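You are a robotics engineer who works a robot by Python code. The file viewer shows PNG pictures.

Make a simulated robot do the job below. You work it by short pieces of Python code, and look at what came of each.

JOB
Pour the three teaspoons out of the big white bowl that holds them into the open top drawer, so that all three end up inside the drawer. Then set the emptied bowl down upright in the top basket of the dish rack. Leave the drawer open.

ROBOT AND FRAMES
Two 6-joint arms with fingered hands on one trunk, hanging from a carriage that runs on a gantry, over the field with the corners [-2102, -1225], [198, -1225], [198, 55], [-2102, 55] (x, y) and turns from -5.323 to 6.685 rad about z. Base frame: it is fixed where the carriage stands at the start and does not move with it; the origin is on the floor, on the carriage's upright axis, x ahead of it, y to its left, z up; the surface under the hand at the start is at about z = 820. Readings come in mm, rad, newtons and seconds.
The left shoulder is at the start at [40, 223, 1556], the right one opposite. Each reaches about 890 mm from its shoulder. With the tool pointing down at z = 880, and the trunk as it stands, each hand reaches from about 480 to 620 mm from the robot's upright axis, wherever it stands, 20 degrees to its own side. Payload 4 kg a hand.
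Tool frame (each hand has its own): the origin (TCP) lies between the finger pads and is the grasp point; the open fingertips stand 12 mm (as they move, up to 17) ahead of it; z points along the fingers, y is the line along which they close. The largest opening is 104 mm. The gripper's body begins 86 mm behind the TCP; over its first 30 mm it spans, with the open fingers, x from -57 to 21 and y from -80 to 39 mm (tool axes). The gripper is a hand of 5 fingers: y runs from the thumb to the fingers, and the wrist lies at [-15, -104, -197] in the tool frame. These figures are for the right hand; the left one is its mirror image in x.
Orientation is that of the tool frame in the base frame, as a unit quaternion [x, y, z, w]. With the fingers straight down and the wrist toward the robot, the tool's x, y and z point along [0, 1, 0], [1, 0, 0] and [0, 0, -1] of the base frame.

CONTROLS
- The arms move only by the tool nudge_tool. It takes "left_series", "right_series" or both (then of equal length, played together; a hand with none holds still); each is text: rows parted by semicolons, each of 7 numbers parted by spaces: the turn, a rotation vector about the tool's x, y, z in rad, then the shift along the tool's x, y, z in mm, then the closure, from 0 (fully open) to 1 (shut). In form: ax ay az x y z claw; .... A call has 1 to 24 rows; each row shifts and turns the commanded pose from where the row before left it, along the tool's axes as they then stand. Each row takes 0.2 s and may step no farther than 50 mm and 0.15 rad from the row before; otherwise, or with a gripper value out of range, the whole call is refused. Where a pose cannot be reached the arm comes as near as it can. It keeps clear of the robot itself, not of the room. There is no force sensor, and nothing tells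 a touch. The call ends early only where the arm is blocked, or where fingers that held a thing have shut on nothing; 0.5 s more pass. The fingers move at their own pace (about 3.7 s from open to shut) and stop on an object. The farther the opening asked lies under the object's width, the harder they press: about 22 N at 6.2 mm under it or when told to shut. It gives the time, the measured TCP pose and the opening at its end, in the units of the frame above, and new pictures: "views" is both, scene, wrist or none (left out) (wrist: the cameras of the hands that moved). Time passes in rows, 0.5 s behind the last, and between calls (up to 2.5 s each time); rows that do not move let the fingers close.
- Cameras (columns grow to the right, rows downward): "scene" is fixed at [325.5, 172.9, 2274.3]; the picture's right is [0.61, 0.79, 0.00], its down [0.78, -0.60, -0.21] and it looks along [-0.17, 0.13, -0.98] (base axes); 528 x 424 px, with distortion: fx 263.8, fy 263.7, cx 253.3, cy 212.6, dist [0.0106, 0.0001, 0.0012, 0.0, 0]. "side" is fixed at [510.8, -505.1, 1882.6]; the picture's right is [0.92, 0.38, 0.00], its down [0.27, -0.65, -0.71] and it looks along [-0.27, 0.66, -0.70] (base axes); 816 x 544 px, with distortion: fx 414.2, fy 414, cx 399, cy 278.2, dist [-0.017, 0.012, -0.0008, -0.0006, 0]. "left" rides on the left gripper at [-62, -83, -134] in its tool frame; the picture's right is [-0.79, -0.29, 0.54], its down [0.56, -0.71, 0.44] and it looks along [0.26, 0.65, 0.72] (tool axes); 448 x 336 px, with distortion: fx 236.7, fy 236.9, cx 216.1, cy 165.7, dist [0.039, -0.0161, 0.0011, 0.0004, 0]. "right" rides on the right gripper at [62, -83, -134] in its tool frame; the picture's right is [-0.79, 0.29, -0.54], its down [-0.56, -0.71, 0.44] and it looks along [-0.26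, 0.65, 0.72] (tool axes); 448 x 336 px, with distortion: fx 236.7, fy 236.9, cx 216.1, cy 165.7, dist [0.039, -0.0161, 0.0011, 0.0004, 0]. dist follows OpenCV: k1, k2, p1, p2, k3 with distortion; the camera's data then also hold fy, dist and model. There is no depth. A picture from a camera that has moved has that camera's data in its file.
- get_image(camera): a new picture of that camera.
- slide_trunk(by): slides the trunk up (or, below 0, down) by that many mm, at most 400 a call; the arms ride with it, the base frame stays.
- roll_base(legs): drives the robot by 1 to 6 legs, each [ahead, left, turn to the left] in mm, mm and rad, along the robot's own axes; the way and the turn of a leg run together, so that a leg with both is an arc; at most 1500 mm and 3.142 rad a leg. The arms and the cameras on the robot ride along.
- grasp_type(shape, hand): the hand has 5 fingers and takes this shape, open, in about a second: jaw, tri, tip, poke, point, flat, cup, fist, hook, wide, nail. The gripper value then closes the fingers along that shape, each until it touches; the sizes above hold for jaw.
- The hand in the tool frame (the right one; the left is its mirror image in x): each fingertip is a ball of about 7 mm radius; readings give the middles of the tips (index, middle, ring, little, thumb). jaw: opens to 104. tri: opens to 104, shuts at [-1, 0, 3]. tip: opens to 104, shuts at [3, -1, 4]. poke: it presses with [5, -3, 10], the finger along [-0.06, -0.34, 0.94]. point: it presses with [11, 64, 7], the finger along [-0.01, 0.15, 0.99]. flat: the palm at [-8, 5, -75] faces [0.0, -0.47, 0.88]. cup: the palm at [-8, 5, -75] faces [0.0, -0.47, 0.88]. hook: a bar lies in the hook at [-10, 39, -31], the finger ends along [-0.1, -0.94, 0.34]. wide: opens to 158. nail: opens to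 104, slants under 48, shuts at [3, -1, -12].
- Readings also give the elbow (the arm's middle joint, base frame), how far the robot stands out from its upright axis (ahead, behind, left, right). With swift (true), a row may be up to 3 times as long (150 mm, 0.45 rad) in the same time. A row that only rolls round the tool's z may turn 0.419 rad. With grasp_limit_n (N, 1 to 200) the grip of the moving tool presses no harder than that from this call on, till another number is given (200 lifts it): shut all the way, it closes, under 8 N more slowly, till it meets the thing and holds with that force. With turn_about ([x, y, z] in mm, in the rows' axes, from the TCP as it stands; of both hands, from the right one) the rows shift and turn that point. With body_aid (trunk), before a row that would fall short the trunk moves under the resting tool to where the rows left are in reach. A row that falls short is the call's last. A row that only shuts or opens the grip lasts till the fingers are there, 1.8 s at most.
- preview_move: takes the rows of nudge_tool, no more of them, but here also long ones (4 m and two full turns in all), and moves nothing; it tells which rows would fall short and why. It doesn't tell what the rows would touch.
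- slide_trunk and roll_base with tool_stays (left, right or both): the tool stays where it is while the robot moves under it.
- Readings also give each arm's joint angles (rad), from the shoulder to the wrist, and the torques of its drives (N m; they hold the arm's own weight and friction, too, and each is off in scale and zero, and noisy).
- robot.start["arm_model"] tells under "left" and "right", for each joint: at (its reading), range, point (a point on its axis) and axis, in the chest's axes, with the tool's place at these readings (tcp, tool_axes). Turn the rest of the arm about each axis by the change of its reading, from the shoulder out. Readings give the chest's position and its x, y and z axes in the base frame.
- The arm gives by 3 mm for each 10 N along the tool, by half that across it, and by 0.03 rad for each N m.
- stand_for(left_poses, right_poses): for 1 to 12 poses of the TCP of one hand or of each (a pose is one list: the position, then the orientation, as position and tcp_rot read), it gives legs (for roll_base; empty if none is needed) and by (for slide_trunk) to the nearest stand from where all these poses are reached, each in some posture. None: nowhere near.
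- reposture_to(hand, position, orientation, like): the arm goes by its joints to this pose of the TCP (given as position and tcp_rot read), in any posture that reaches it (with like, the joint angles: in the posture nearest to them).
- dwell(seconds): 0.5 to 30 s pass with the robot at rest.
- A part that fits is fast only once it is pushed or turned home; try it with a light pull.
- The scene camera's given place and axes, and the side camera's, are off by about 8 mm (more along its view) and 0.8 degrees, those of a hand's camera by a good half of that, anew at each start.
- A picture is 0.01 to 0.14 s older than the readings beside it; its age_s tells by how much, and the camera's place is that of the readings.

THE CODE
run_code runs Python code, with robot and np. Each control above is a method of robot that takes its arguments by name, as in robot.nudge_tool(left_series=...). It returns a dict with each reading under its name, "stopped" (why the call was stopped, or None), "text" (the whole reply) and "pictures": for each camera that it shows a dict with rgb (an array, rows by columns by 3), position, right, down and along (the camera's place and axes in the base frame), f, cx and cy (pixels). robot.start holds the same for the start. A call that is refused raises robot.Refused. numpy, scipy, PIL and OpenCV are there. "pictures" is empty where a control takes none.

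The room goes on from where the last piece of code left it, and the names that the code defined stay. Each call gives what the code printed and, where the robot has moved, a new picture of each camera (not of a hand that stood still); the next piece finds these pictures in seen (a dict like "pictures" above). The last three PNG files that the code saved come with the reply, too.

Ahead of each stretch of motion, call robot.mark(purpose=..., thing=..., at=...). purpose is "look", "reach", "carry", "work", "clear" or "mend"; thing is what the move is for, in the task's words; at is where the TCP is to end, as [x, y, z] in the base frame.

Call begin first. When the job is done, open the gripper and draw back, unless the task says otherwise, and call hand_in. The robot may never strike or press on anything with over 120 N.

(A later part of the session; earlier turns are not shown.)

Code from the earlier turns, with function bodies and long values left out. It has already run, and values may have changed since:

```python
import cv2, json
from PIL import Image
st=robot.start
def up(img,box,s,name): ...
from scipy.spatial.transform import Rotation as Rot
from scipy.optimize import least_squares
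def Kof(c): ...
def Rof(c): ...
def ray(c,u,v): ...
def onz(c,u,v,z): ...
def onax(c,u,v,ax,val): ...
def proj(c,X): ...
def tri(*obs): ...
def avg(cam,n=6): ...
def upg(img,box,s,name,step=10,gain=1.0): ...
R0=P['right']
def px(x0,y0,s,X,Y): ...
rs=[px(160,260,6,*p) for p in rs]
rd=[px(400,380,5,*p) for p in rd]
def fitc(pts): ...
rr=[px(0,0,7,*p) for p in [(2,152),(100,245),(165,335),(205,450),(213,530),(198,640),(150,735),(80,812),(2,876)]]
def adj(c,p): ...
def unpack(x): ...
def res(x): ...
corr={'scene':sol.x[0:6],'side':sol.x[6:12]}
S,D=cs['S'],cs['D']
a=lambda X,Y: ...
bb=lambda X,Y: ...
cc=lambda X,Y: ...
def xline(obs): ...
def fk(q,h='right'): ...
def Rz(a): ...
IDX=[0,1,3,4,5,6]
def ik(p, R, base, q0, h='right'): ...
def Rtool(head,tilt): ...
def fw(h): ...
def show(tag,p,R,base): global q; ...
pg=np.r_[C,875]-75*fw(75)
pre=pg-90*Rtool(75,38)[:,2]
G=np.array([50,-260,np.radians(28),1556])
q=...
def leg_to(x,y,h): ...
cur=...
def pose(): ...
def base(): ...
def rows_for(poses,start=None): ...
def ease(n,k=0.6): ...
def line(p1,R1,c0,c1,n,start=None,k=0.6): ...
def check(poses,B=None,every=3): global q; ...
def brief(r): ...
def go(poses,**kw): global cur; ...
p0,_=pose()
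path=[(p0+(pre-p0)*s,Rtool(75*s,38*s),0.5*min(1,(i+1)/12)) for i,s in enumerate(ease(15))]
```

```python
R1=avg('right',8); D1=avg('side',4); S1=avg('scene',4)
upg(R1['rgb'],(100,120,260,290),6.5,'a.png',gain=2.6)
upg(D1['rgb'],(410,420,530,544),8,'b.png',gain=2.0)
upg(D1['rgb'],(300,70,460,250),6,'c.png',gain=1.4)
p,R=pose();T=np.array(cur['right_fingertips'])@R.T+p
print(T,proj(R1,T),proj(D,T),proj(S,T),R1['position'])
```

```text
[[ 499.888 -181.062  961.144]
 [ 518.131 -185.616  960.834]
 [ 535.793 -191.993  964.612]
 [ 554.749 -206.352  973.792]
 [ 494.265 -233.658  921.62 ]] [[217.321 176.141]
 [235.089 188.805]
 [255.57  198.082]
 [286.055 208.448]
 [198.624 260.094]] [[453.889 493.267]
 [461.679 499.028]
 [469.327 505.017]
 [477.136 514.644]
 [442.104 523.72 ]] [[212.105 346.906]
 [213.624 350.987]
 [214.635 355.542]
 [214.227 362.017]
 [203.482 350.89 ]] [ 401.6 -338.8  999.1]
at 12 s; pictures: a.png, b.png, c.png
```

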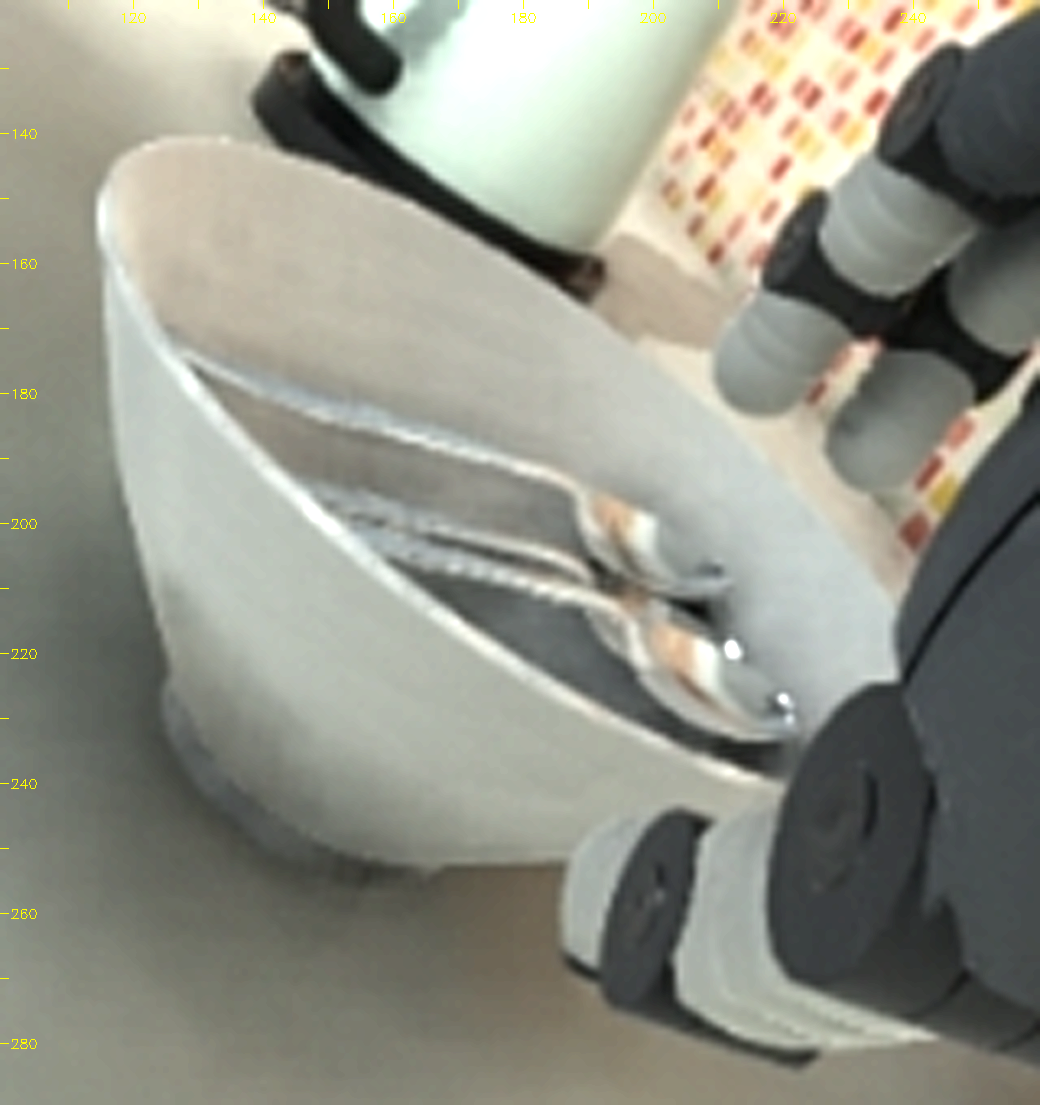

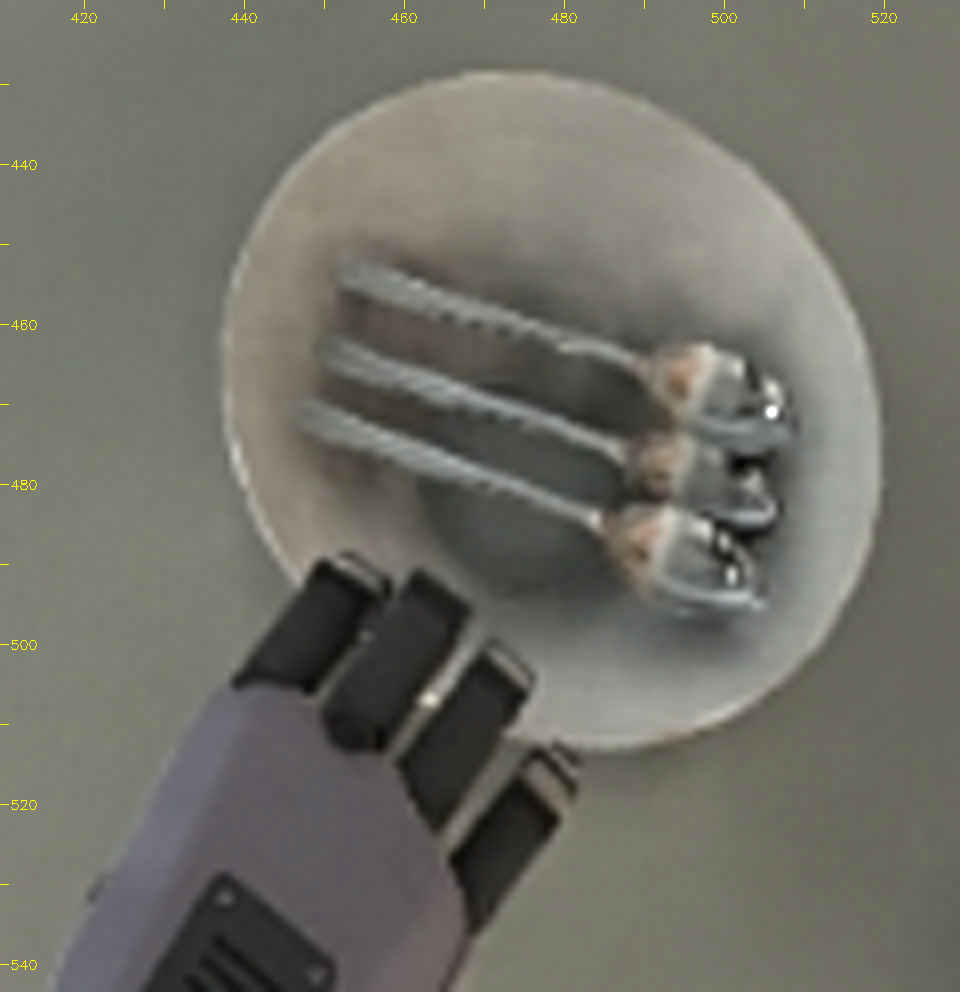

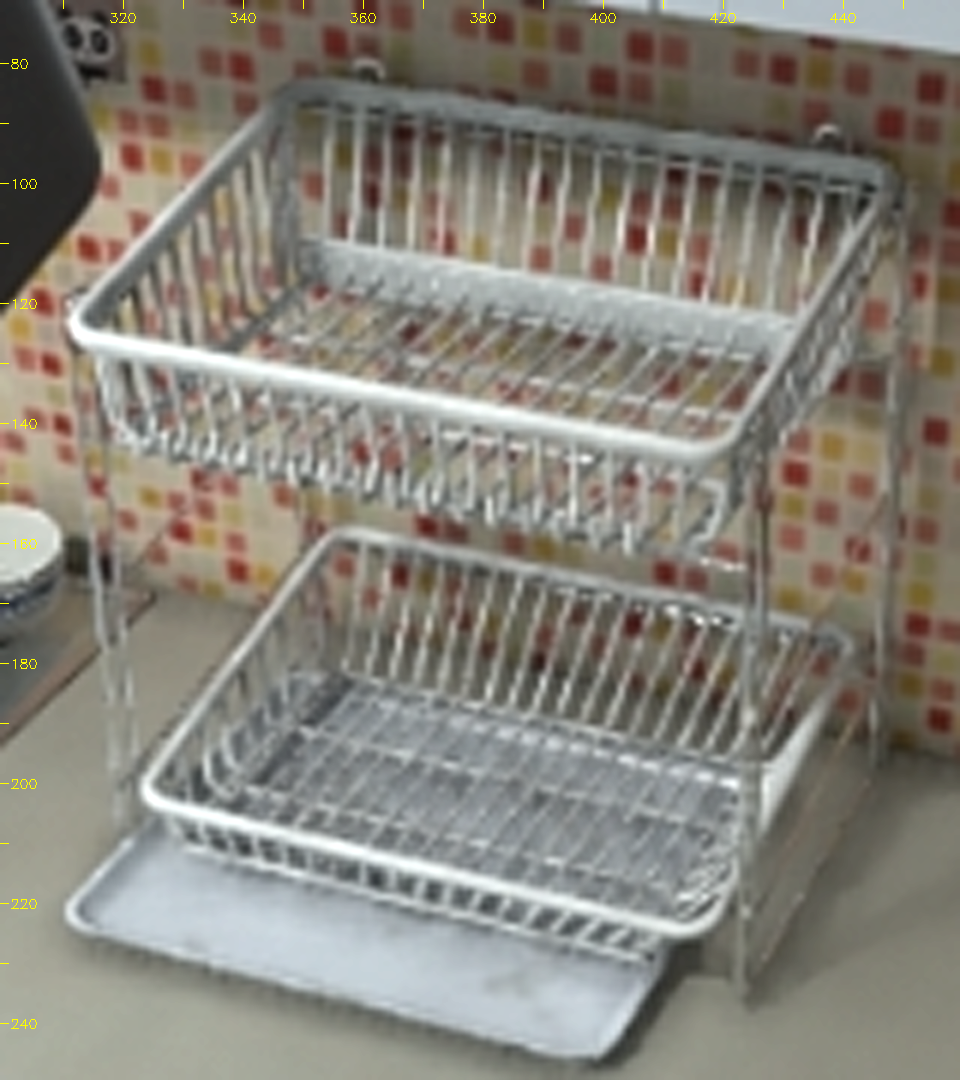

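```python
e1=lambda X,Y:px(100,120,6.5,X,Y)
rim1=[e1(*p) for p in [(97,215),(112,170),(150,143),(210,138),(300,158),(400,203),(600,316),(700,392),(800,488),(880,592),(135,305),(210,415),(320,518),(450,624),(600,714),(750,780)]]
def adjc(c,p):
    M=Rof(c); return adj(c,np.r_[M@p[:3],M@p[3:6]])
def res2(x):
    c1=adjc(R1,x[:6]);c0=adjc(R0,x[:6]);b=x[6:10]
    r=list(x[:3]/0.005)+list(x[3:6]/3)
    for c,ps,sg in ((c1,rim1,1.5),(c0,rr,2),(D,rd,4),(S,rs,4)):
        for p in ps:
            qq=onz(c,*p,b[2]); r.append((np.hypot(*(qq[:2]-b[:2]))-b[3])/sg)
    r+=list((proj(c1,T[0])[0]-e1(770,362))/1.2)+list((proj(c1,T[1])[0]-e1(885,437))/1.5)
    r+=list((proj(c1,[310.4,504,820])[0]-(69,78.5))/2)
    return r
s2=least_squares(res2,np.r_[np.zeros(6),535,-85,899,94.5],x_scale='jac');print(s2.x,np.std(s2.fun),s2.fun[-6:])
hc_=s2.x[:6];bw=s2.x[6:10];c1=adjc(R1,hc_)
sil=[e1(*p) for p in [(103,280),(106,350),(113,430),(127,500),(146,570),(168,660),(163,705),(180,760),(225,815),(290,858),(360,880),(430,880),(450,866),(500,864),(560,860)]]
for z in range(820,905,5):
    ds=[np.hypot(*(onz(c1,*p,z)[:2]-bw[:2])) for p in np.array([np.interp(np.linspace(0,14,141),range(15),np.array(sil)[:,k]) for k in (0,1)]).T]
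    print(z,round(min(ds[:70]),1),round(min(ds[70:100]),1),round(min(ds[100:]),1))
d8=lambda X,Y:px(410,420,8,X,Y)
print('spoon3 tip',tri((c1,*e1(805,738)),(D,*d8(768,598))),'neck',tri((c1,*e1(620,607)),(D,*d8(600,520))))
print('spoon1 tip',tri((c1,*e1(735,583)),(D,*d8(797,425))),'neck',tri((c1,*e1(575,485)),(D,*d8(640,365))))
c6=lambda X,Y:px(300,70,6,X,Y)
print('rack FL',tri((D,*c6(78,325)),(S,*bb(115,318))))
```

```text
[ -0.003  -0.001   0.003  -0.156   0.774  -6.062 532.881 -85.378 903.558  94.722] 0.6281031127062194 [-0.149 -0.871 -0.412 -0.213  0.241 -0.565]
820 35.6 34.7 34.2
825 37.9 41.0 36.9
830 41.0 47.4 40.2
835 45.2 54.1 44.5
840 49.4 60.9 48.8
845 53.6 67.9 53.0
850 57.8 74.9 57.2
855 62.1 81.9 61.6
860 66.4 89.0 66.8
865 70.5 96.2 72.7
870 74.4 103.3 79.2
875 77.8 110.5 86.0
880 81.1 117.7 93.2
885 84.2 124.9 100.6
890 87.3 132.1 108.2
895 90.4 139.4 116.0
900 94.7 146.6 123.9
spoon3 tip (array([ 608.331, -110.249,  878.192]), [0.3, 0.3]) neck (array([ 556.402, -108.251,  885.023]), [2.6, 2.6])
spoon1 tip (array([605.605, -60.905, 881.505]), [0.1, 0.1]) neck (array([557.08 , -61.524, 884.845]), [1.8, 1.8])
rack FL (array([-355.492,  759.53 , 1223.384]), [2.1, 2.1])
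at 12 s; pictures: none, as the robot has not moved
```

```python
def tool_pt(c,uv,xv,pR):
    o,d=ray(c,*uv);p,R=pR;o=R.T@(o-p);d=R.T@d;return o+d*(xv-o[0])/d[0]
pR=pose()
for n,uv,xv in [('tip',(770,362),8.7),('DIP',(790,255),18),('PIP',(915,100),20),('thIP',(650,900),10),('thMCP',(850,830),12)]:
    print(n,tool_pt(c1,e1(*uv),xv,pR).round(1))
pR0=(np.array(st['right_position']),Rot.from_quat(st['right_tcp_rot']).as_matrix());c0=adjc(R0,hc_)
for n,uv,xv in [('tip',(560,380),11),('DIP',(566,362),20),('PIP',(602,340),22),('thIP',(480,700),10),('thMCP',(568,610),12)]:
    print(n,tool_pt(c0,px(0,0,2.5,*uv),xv,pR0).round(1))
```

```text
tip [ 8.7 31.   2.7]
DIP [ 18.   31.4 -14.8]
PIP [ 20.   38.3 -38.3]
thIP [ 10.  -43.3 -19.2]
thMCP [ 12.  -44.5 -51. ]
tip [11.  57.3  2.9]
DIP [ 20.   41.  -20.5]
PIP [ 22.   29.2 -45. ]
thIP [ 10.  -54.6 -20.2]
thMCP [ 12.  -42.2 -48.2]
at 12 s; pictures: none, as the robot has not moved
```

```python
Rg=Rtool(82,34);pg=np.r_[bw[:2],872]-72.3*fw(82)+12*Rg[:,0];print(pg)
robot.mark(purpose='reach',thing='big white bowl',at=[float(v) for v in pg])
p0,R0_=pose();rv=Rot.from_matrix(R0_.T@Rg).as_rotvec()
d=Rg.T@(p0-pg);print(d)
path=[]
for i,s in enumerate(ease(9)):
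    s2_=min(1,s*1.8)
    path.append((pg+Rg@(d*np.array([1-s2_,1-s2_,1-s])),R0_@Rot.from_rotvec(rv*s2_).as_matrix(),0.5+0.22*min(1,(i+1)/5)))
go(path)
R2=avg('right',4);D2=avg('side',3)
upg(R2['rgb'],(60,100,300,336),4.5,'a.png',gain=2.6)
upg(D2['rgb'],(410,420,530,544),8,'b.png',gain=2.0)
```

```text
[ 510.936 -155.304  872.   ]
[  2.228  -6.374 -91.147]
stopped None
clock 14.1
right_position [512.4, -155.9, 871.6]
right_tcp_rot [0.066, 0.954, 0.293, 0.021]
right_opening 29.2
right_fingertips [[7.2, 22.3, 4.1], [-9.9, 22.6, 3.8], [-28.2, 22.4, 0.3], [-48.2, 23.4, -12.0], [0.5, -21.9, 3.0]]
right_joint angles [-0.038, 0.124, 0.0, 1.513, 1.361, -0.96, -1.457]
right_joint torques [8.28, 0.89, 0.41, 7.57, 0.45, 0.34, 0.06]
robot x, y, heading [50.2, -257.7, 0.483]
chest position [47.3, -257.8, 1437.4]
err [ 1.5 -0.6 -0.4] [-0.003 -0.001 -0.002]
at 14 s; pictures: scene, right, side, a.png, b.png
```

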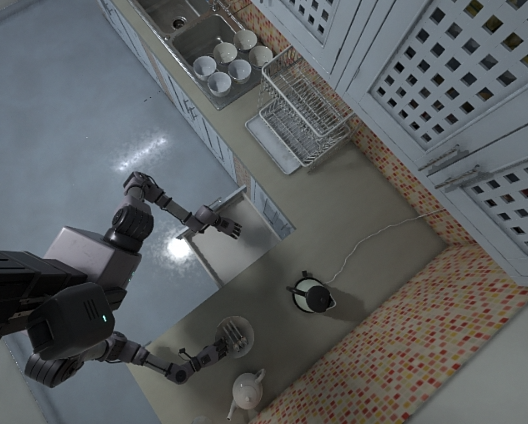

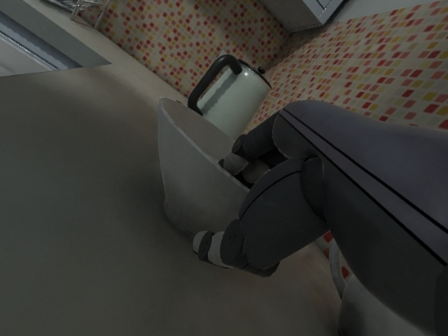

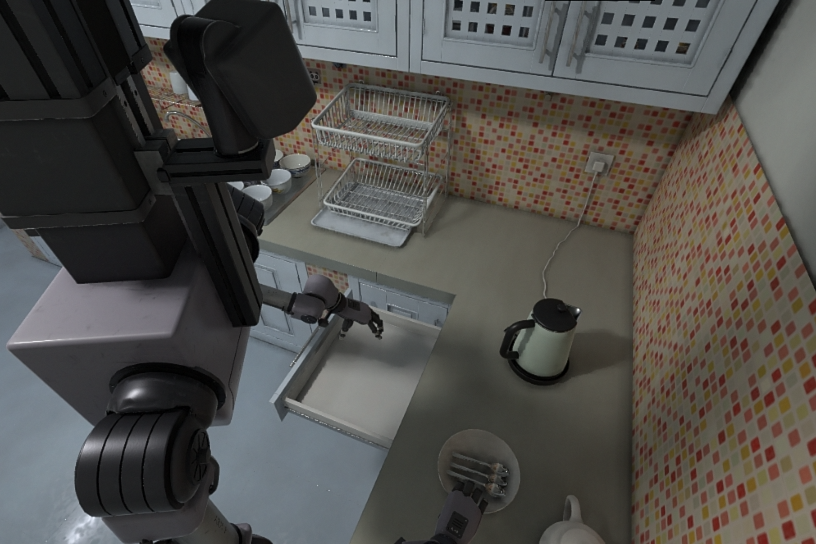

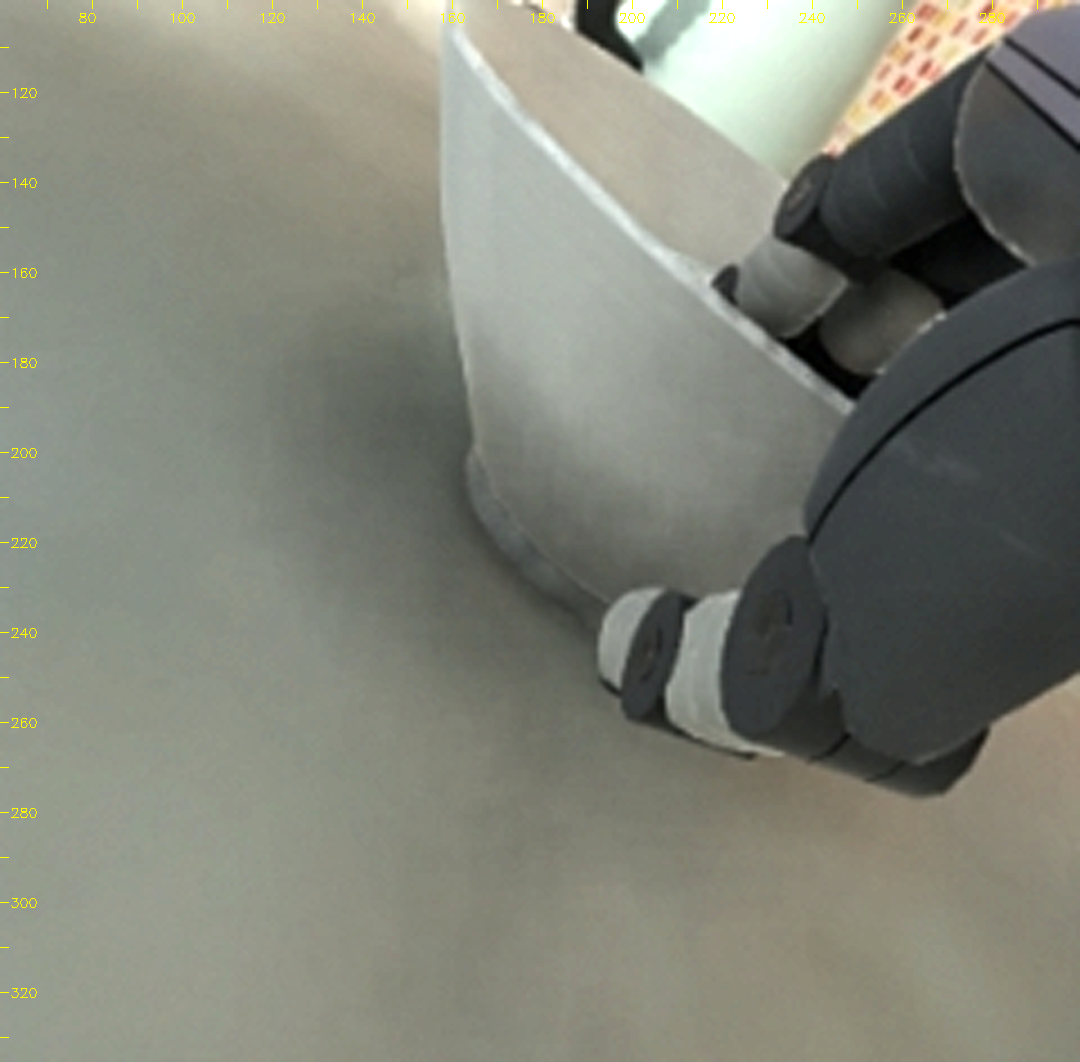

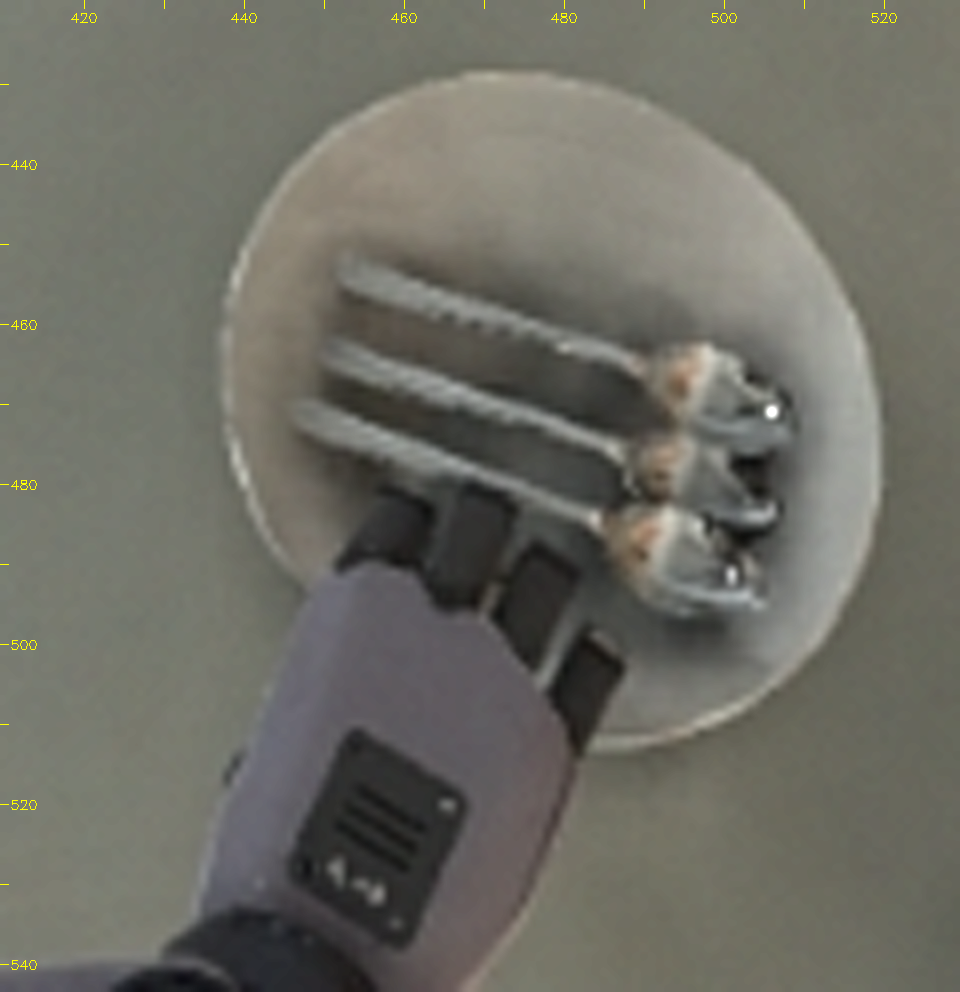

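```python
pR2=pose()
cur=robot.nudge_tool(right_series='0 0 0 0 0 0 1; 0 0 0 0 0 0 1');brief(cur)
R3=avg('right',4);D3=avg('side',3)
upg(R3['rgb'],(100,60,320,290),4.5,'a.png',gain=2.6)
upg(D3['rgb'],(410,420,530,544),8,'b.png',gain=2.0)
```

```text
stopped None
clock 16.0
right_position [511.6, -153.2, 873.5]
right_tcp_rot [0.065, 0.953, 0.294, 0.021]
right_opening 0.5
right_fingertips [[5.2, 8.2, 4.0], [-10.4, 5.3, 3.6], [-26.2, 8.7, 0.4], [-45.4, 14.9, -12.6], [0.6, -6.2, 1.7]]
right_joint angles [-0.038, 0.124, 0.0, 1.515, 1.361, -0.962, -1.457]
right_joint torques [6.95, 1.3, 0.41, 6.52, -0.09, 0.25, 0.06]
robot x, y, heading [50.2, -257.7, 0.483]
chest position [47.3, -257.6, 1437.4]
at 16 s; pictures: scene, right, side, a.png, b.png
```

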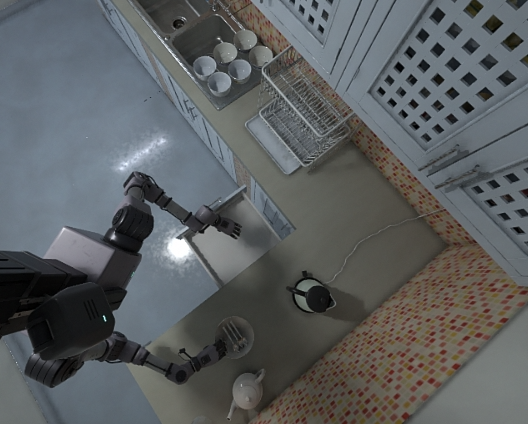

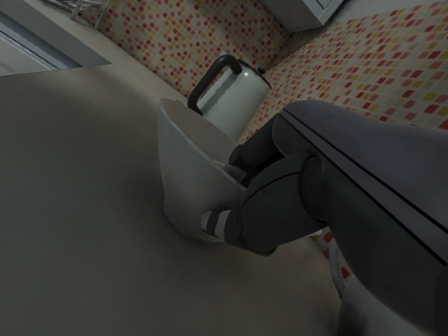

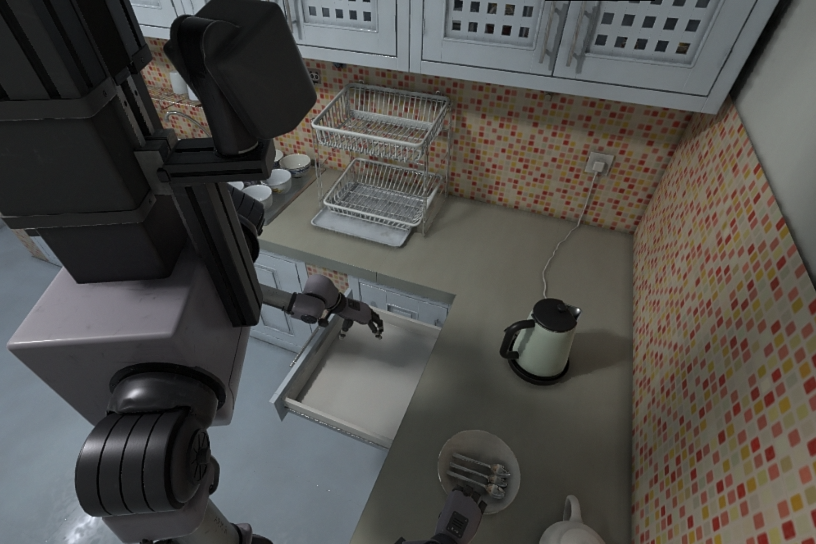

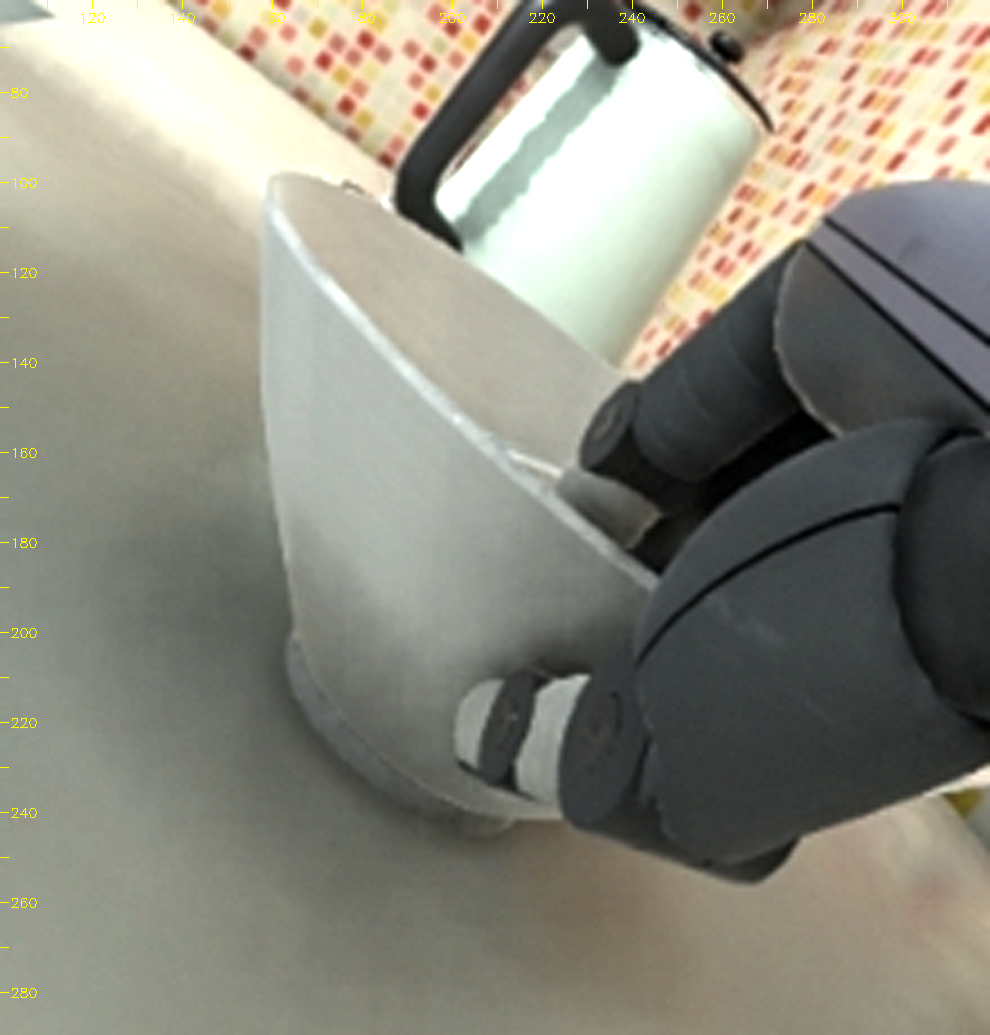

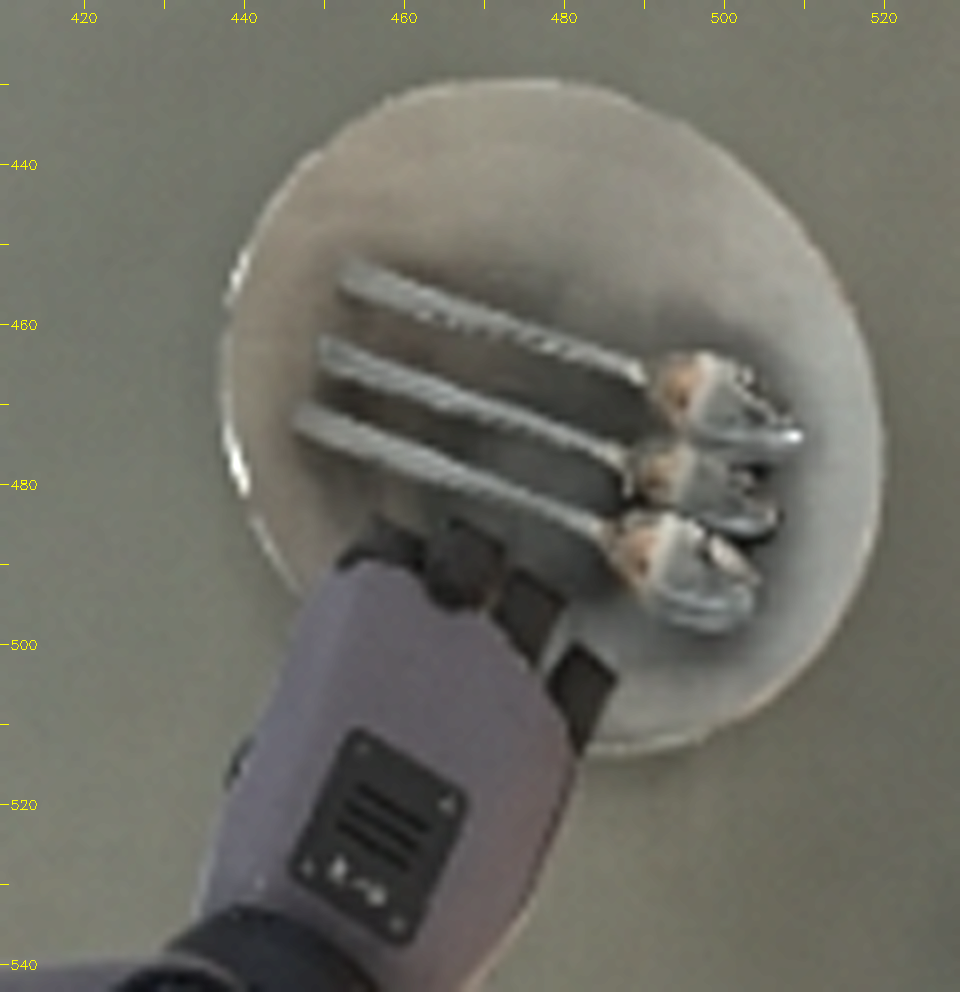

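```python
pR3=pose()
robot.mark(purpose='carry',thing='big white bowl with the teaspoons',at=[110,150,900])
p0,Rr=pose()
go(line(p0+[0,0,25],Rr,1,1,5))
R4=avg('right',4);D4=avg('side',3)
upg(R4['rgb'],(100,60,320,290),4.5,'a.png',gain=2.6)
upg(D4['rgb'],(410,420,530,544),8,'b.png',gain=2.0)
```

```text
stopped None
clock 17.4
right_position [511.2, -155.7, 896.7]
right_tcp_rot [0.066, 0.954, 0.292, 0.02]
right_opening 0.6
right_fingertips [[5.9, 10.5, 4.2], [-10.4, 5.3, 3.6], [-26.2, 7.3, -0.7], [-45.4, 14.9, -12.6], [0.7, -5.2, 2.0]]
right_joint angles [-0.063, 0.126, 0.0, 1.621, 1.304, -0.977, -1.356]
right_joint torques [8.2, 0.64, 0.62, 8.86, 0.72, 0.67, 0.07]
robot x, y, heading [50.2, -257.7, 0.483]
chest position [47.1, -257.8, 1437.4]
err [-0.4 -2.5 -1.8] [0.005 0.001 0.002]
at 17 s; pictures: scene, right, side, a.png, b.png
```

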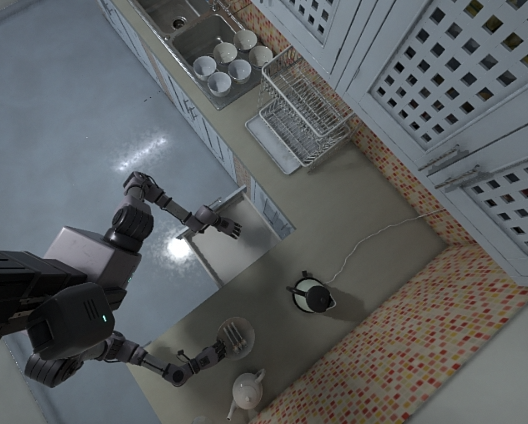

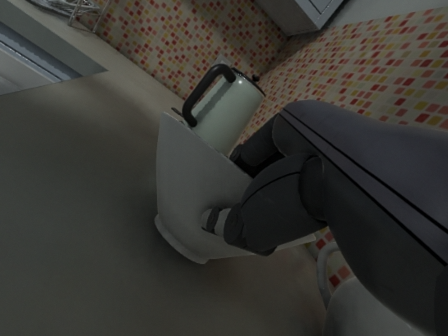

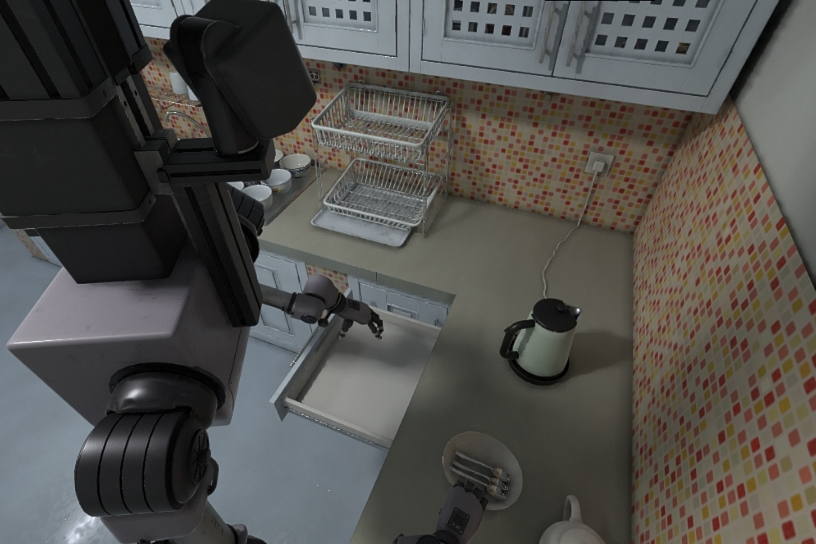

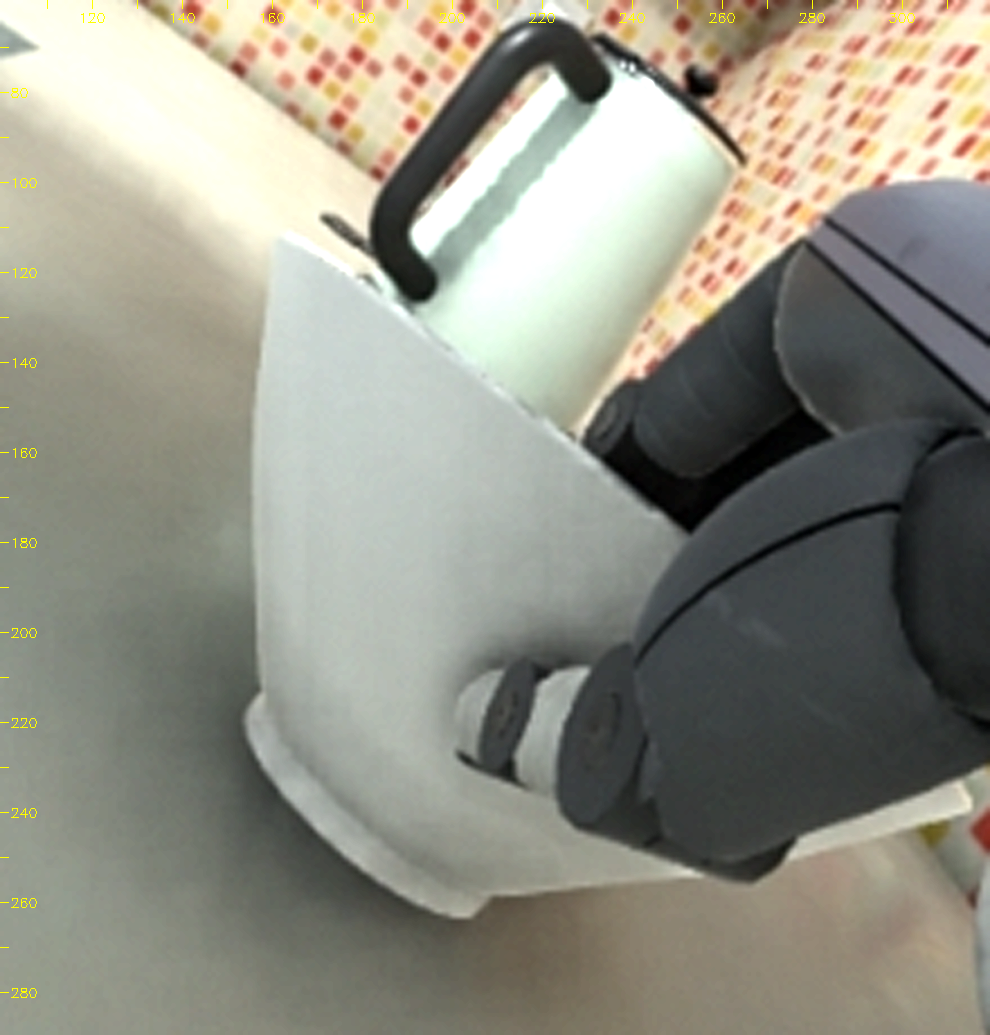

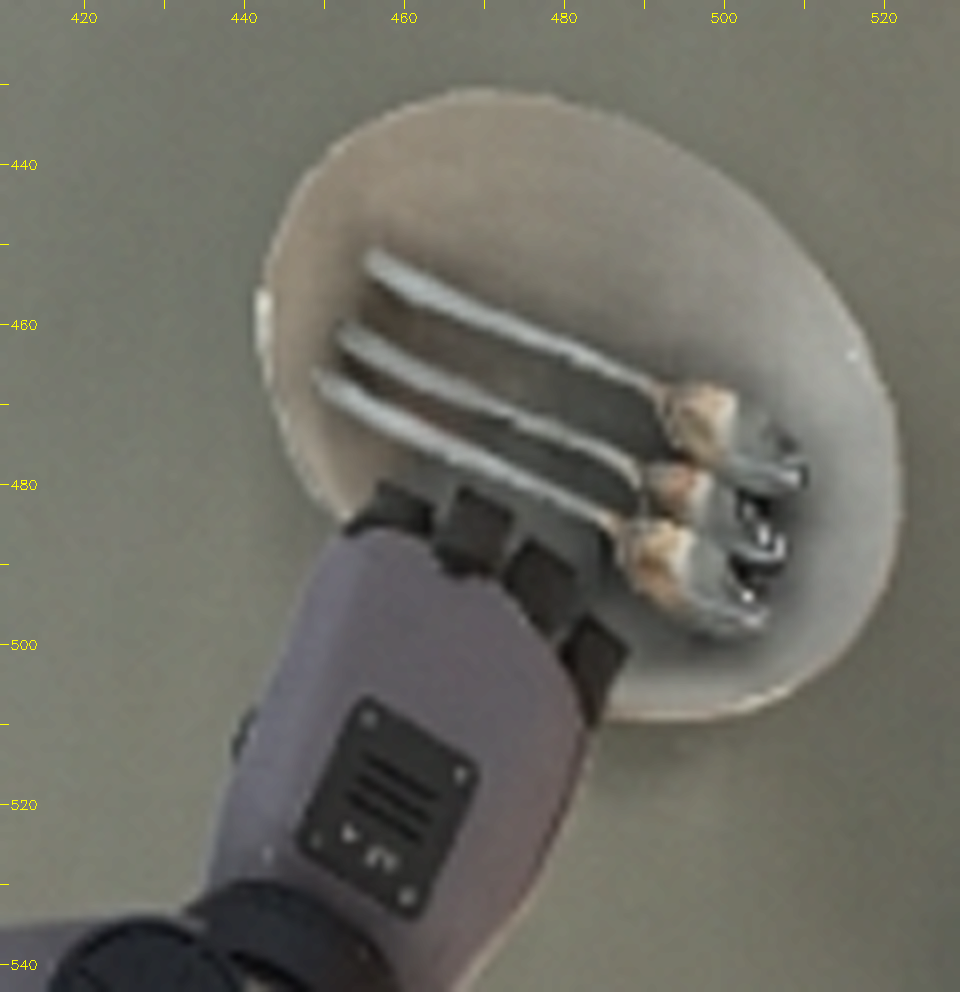

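```python
# bowl profile: (height over the foot, radius)
PROF=np.array([(0,37),(6,39),(10,41),(20,49.2),(30,57.6),(40,66.4),(50,74.4),(60,81.1),(70,87.3),(81.5,94.3),(83.5,94.3)])
HB=83.5
ang=np.linspace(0,2*np.pi,120,endpoint=False)
def bowl_frame(x):
    n=Rot.from_rotvec([x[3],x[4],0]).as_matrix(); return np.array(x[:3]),n   # rim centre, axes
def ring(x,h,r):
    c,M=bowl_frame(x); return c+np.c_[r*np.cos(ang),r*np.sin(ang),np.full(len(ang),h-HB)]@M.T
def sd(poly,uv):
    hull=cv2.convexHull(poly.astype(np.float32),returnPoints=False)[:,0];Pp=poly[hull];Q=np.roll(Pp,-1,0);e=Q-Pp
    n=np.c_[e[:,1],-e[:,0]]/np.linalg.norm(e,axis=1)[:,None]
    if ((Pp.mean(0)-Pp[0])@n[0])>0:n=-n
    return [((np.array(u)-Pp)*n).sum(1).max() for u in uv]
def fitbowl(obs,x0):
    def f(x):
        r=[]
        for c,kind,uv,sg in obs:
            pts={'rim':lambda:ring(x,HB-1,94.5),'body':lambda:np.vstack([ring(x,*p) for p in PROF[2:]]),'foot':lambda:np.vstack([ring(x,*p) for p in PROF[:2]])}[kind]()
            r+=list(np.array(sd(proj(c,pts),uv))/sg)
        return r
    s=least_squares(f,x0,x_scale=[1,1,1,.01,.01],diff_step=None);c,M=bowl_frame(s.x)
    print('rim centre',c.round(1),'axis',M[:,2].round(3),'tilt',np.degrees(np.arccos(M[2,2])).round(1),'foot low',ring(s.x,0,37)[:,2].min().round(1),'rms',np.std(s.fun).round(2))
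    return s.x
def intool(x,pR=None):
    p,R=pR or pose();c,M=bowl_frame(x);return R.T@(c-p),R.T@M[:,2]
def overlay(c,x,box,s,name,gain=2.2):
    x0,y0,x1,y1=box
    im=np.clip(cv2.resize(c['rgb'][y0:y1,x0:x1],None,fx=s,fy=s,interpolation=cv2.INTER_CUBIC)*gain,0,255).astype(np.uint8)
    for h,r in PROF[[0,2,5,7,10]]:
        for u,v in proj(c,ring(x,h,r))[::2]: cv2.circle(im,(int((u-x0+.5)*s),int((v-y0+.5)*s)),1,(255,0,0),-1)
    Image.fromarray(im).save(name)
h45=lambda X,Y:px(100,60,4.5,X,Y)
c3=adjc(R3,hc_);c4=adjc(R4,hc_)
x3=fitbowl([(c3,'body',[h45(*p) for p in [(265,200),(262,300),(263,400),(274,500),(290,590),(285,174),(350,190),(500,276),(600,352)]],1),
 (c3,'rim',[h45(*p) for p in [(330,290),(450,420),(600,546)]],1),(c3,'foot',[h45(*p) for p in [(287,670),(330,752),(400,805),(480,836)]],1),
 (D,'rim',[d8(*p) for p in [(220,400),(260,240),(380,105),(520,78),(680,122),(810,250),(884,450),(840,630),(700,742),(260,540)]],1)],[533,-85,903,0.01,0.01])
print(intool(x3,pR3))
x4=fitbowl([(c4,'body',[h45(*p) for p in [(275,250),(260,350),(252,480),(255,600),(260,670),(520,895),(680,876),(820,853),(960,815)]],1),
 (c4,'rim',[h45(*p) for p in [(350,272),(500,388),(660,508)]],1),(c4,'foot',[h45(*p) for p in [(243,730),(290,808),(370,877),(460,918)]],1),
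 (D,'rim',[d8(*p) for p in [(256,320),(290,195),(380,113),(490,88),(650,130),(800,255),(900,470),(865,630),(720,718),(310,490)]],1)],x3)
print(intool(x4))
overlay(c4,x4,(100,60,330,290),4,'a.png');overlay(adj(D4,corr['side']),x4,(410,420,530,544),7,'b.png')
```

```text
rim centre [534.3 -88.4 904.7] axis [ 0.002 -0.004  1.   ] tilt 0.2 foot low 821.1 rms 0.72
(array([-13.74 ,  73.207,  12.168]), array([-0.005,  0.561, -0.828]))
rim centre [540.1 -87.5 913.4] axis [0.094 0.127 0.987] tilt 9.1 foot low 825.1 rms 1.67
(array([-19.253,  68.599,  26.205]), array([-0.075,  0.668, -0.741]))
at 17 s; pictures: a.png, b.png
```

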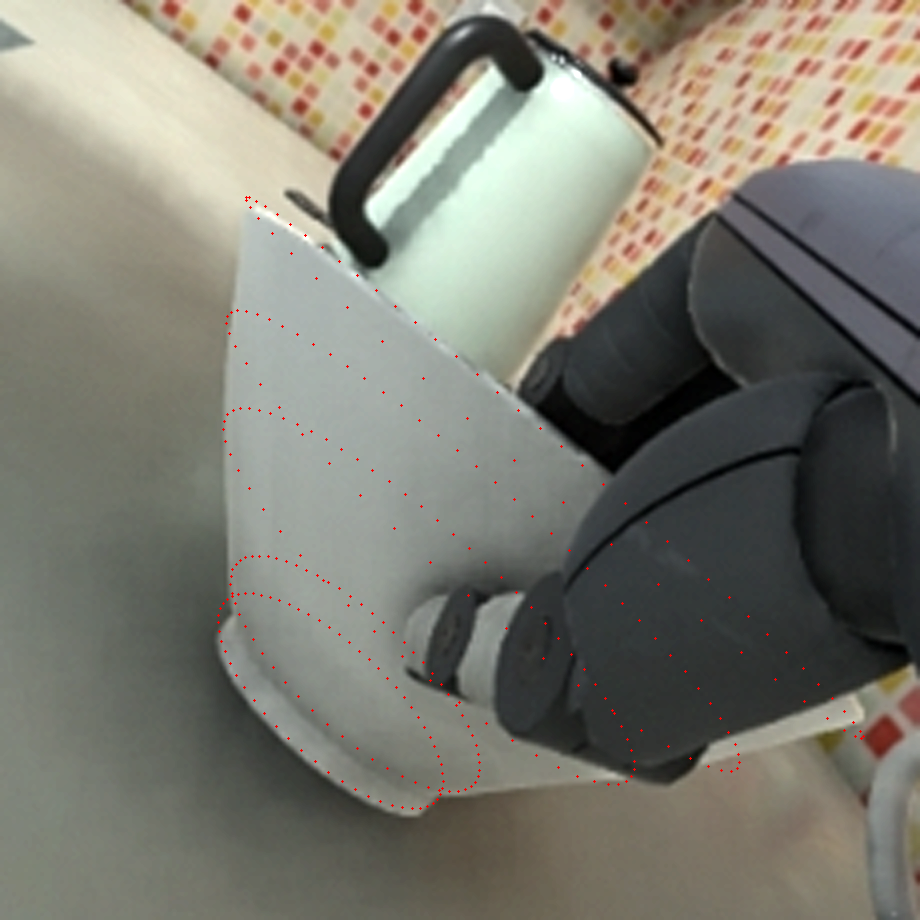

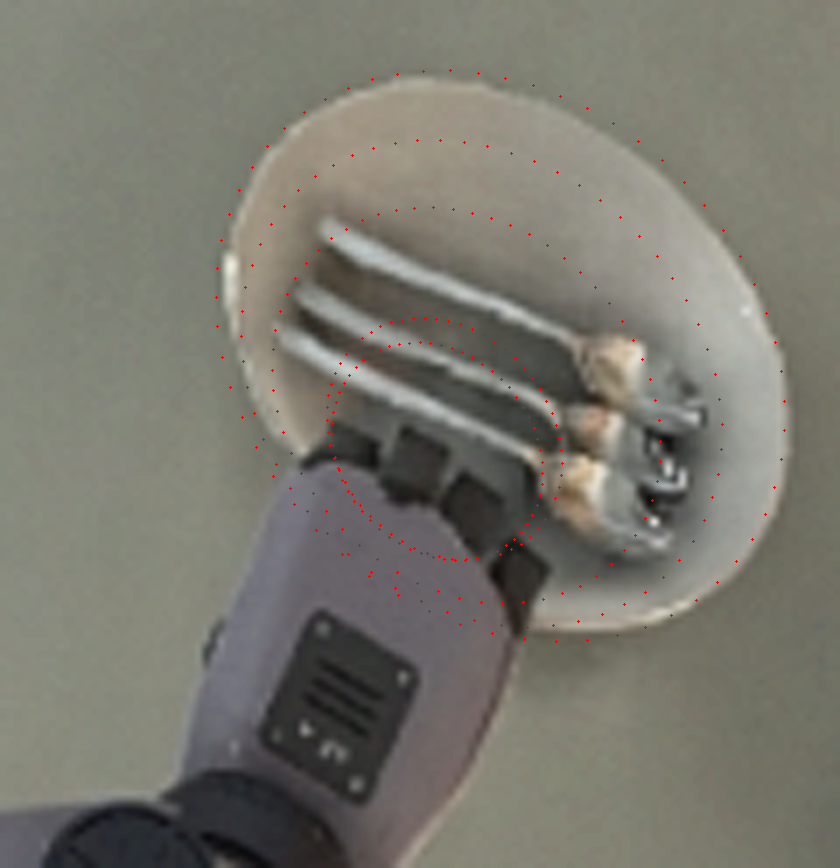

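```python
obs4=[(c4,'body',[h45(*p) for p in [(275,250),(260,350),(252,480),(255,600),(260,670),(520,895),(680,876),(820,853),(960,815)]],1),
 (c4,'rim',[h45(*p) for p in [(350,272),(500,388),(660,508)]],1),(c4,'foot',[h45(*p) for p in [(243,730),(290,808),(370,877),(460,918)]],1),
 (D,'rim',[d8(*p) for p in [(256,320),(290,195),(380,113),(490,88),(650,130),(800,255),(900,470),(865,630),(720,718),(310,490)]],.7)]
x4=fitbowl(obs4,[542,-85,905,-0.27,0.16]);print(intool(x4))
overlay(c4,x4,(100,60,330,290),4,'a.png');overlay(adj(D4,corr['side']),x4,(410,420,530,544),7,'b.png')
```

```text
rim centre [541.7 -83.7 910.2] axis [0.127 0.238 0.963] tilt 15.6 foot low 819.8 rms 0.79
(array([-20.305,  70.075,  31.085]), array([-0.092,  0.749, -0.657]))
at 17 s; pictures: a.png, b.png
```

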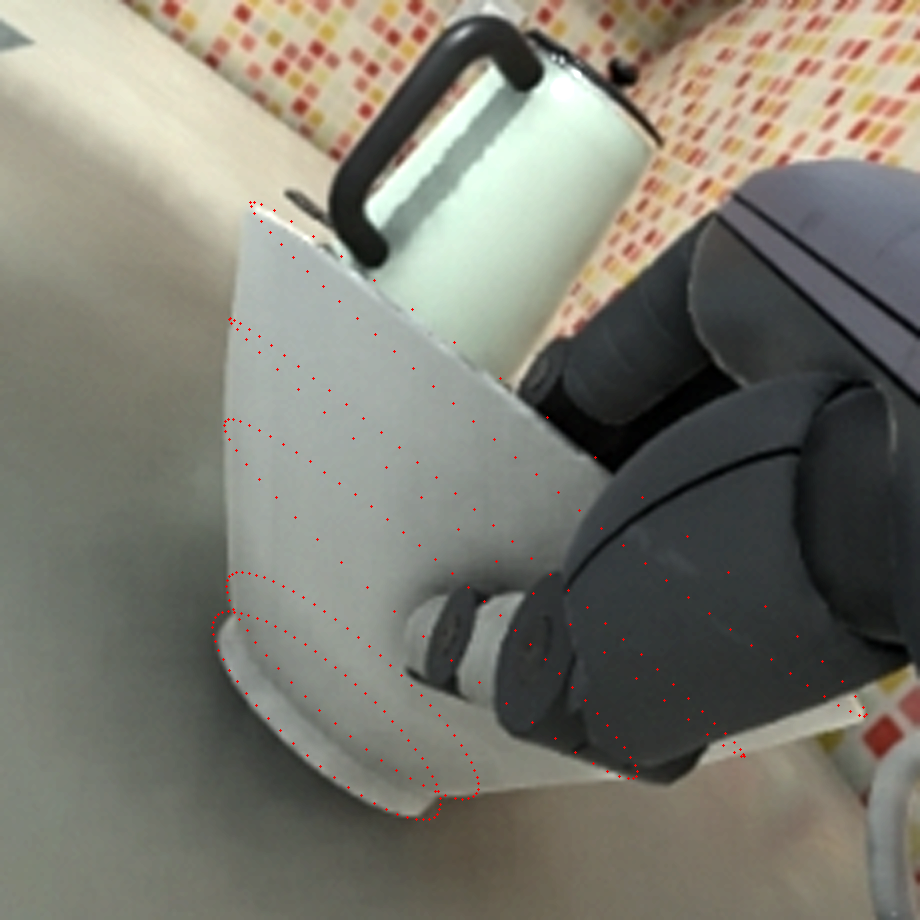

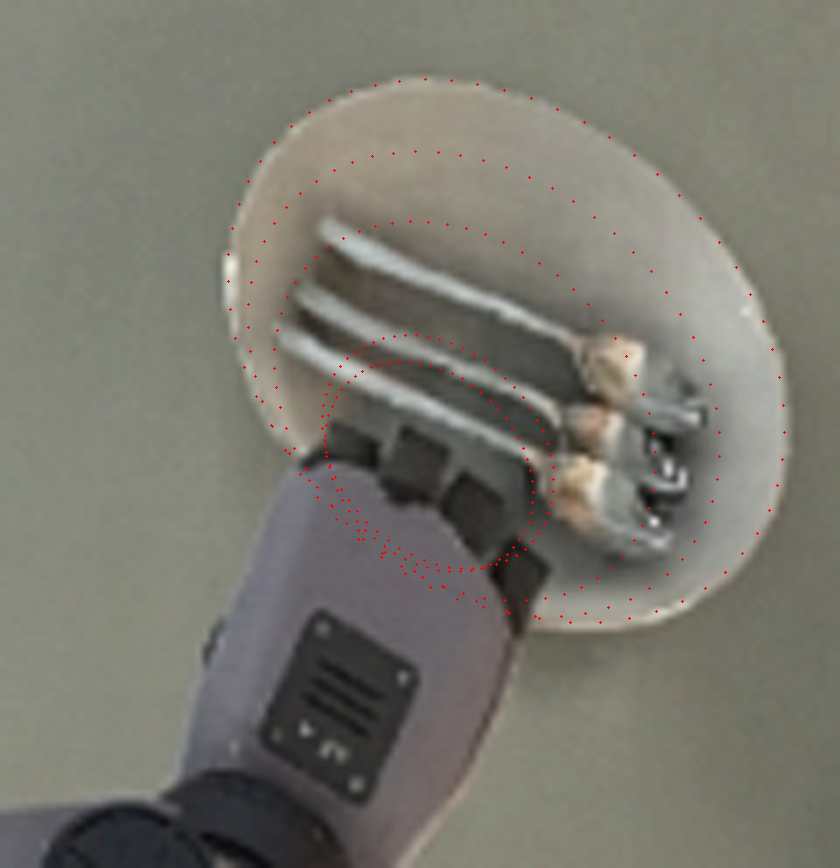

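```python
p0,Rr=pose()
Rn=Rot.from_rotvec(np.radians(21)*np.array([0.238,-0.127,0])/np.hypot(.238,.127)).as_matrix()@Rr
path=line(p0+[0,0,12],Rn,1,1,7);check(path)
go(path)
R5=avg('right',4);D5=avg('side',3)
upg(R5['rgb'],(100,60,330,290),4.5,'a.png',gain=2.6)
upg(D5['rgb'],(410,410,530,544),8,'b.png',gain=2.0)
```

```text
0 [ 511. -156.  898.] [-0.08  0.14  1.62  1.37 -0.96 -1.41] 0.0 elb [ 215. -477. 1095.] wr [ 497. -356.  997.]
3 [ 511. -156.  904.] [-0.08  0.2   1.52  1.71 -0.93 -1.71] 0.0 elb [ 224. -494. 1099.] wr [ 490. -369.  968.]
6 [ 511. -156.  909.] [-0.06  0.22  1.39  1.97 -0.99 -1.98] 0.0 elb [ 235. -499. 1101.] wr [ 487. -376.  942.]
stopped None
clock 19.1
right_position [512.4, -155.8, 908.3]
right_tcp_rot [0.044, 0.892, 0.44, 0.093]
right_opening 0.6
right_fingertips [[6.3, 8.5, 4.1], [-10.4, 5.1, 3.8], [-26.2, 7.3, -0.7], [-45.4, 14.9, -12.6], [0.9, -6.0, 2.1]]
right_joint angles [-0.052, 0.22, 0.0, 1.405, 1.944, -0.979, -1.96]
right_joint torques [10.26, 1.29, 0.39, 9.43, 2.2, -0.69, 0.06]
robot x, y, heading [50.2, -257.7, 0.483]
chest position [47.0, -257.9, 1437.4]
err [ 1.2 -0.1 -0.4] [ 0.013 -0.005 -0.002]
at 19 s; pictures: scene, right, side, a.png, b.png
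```

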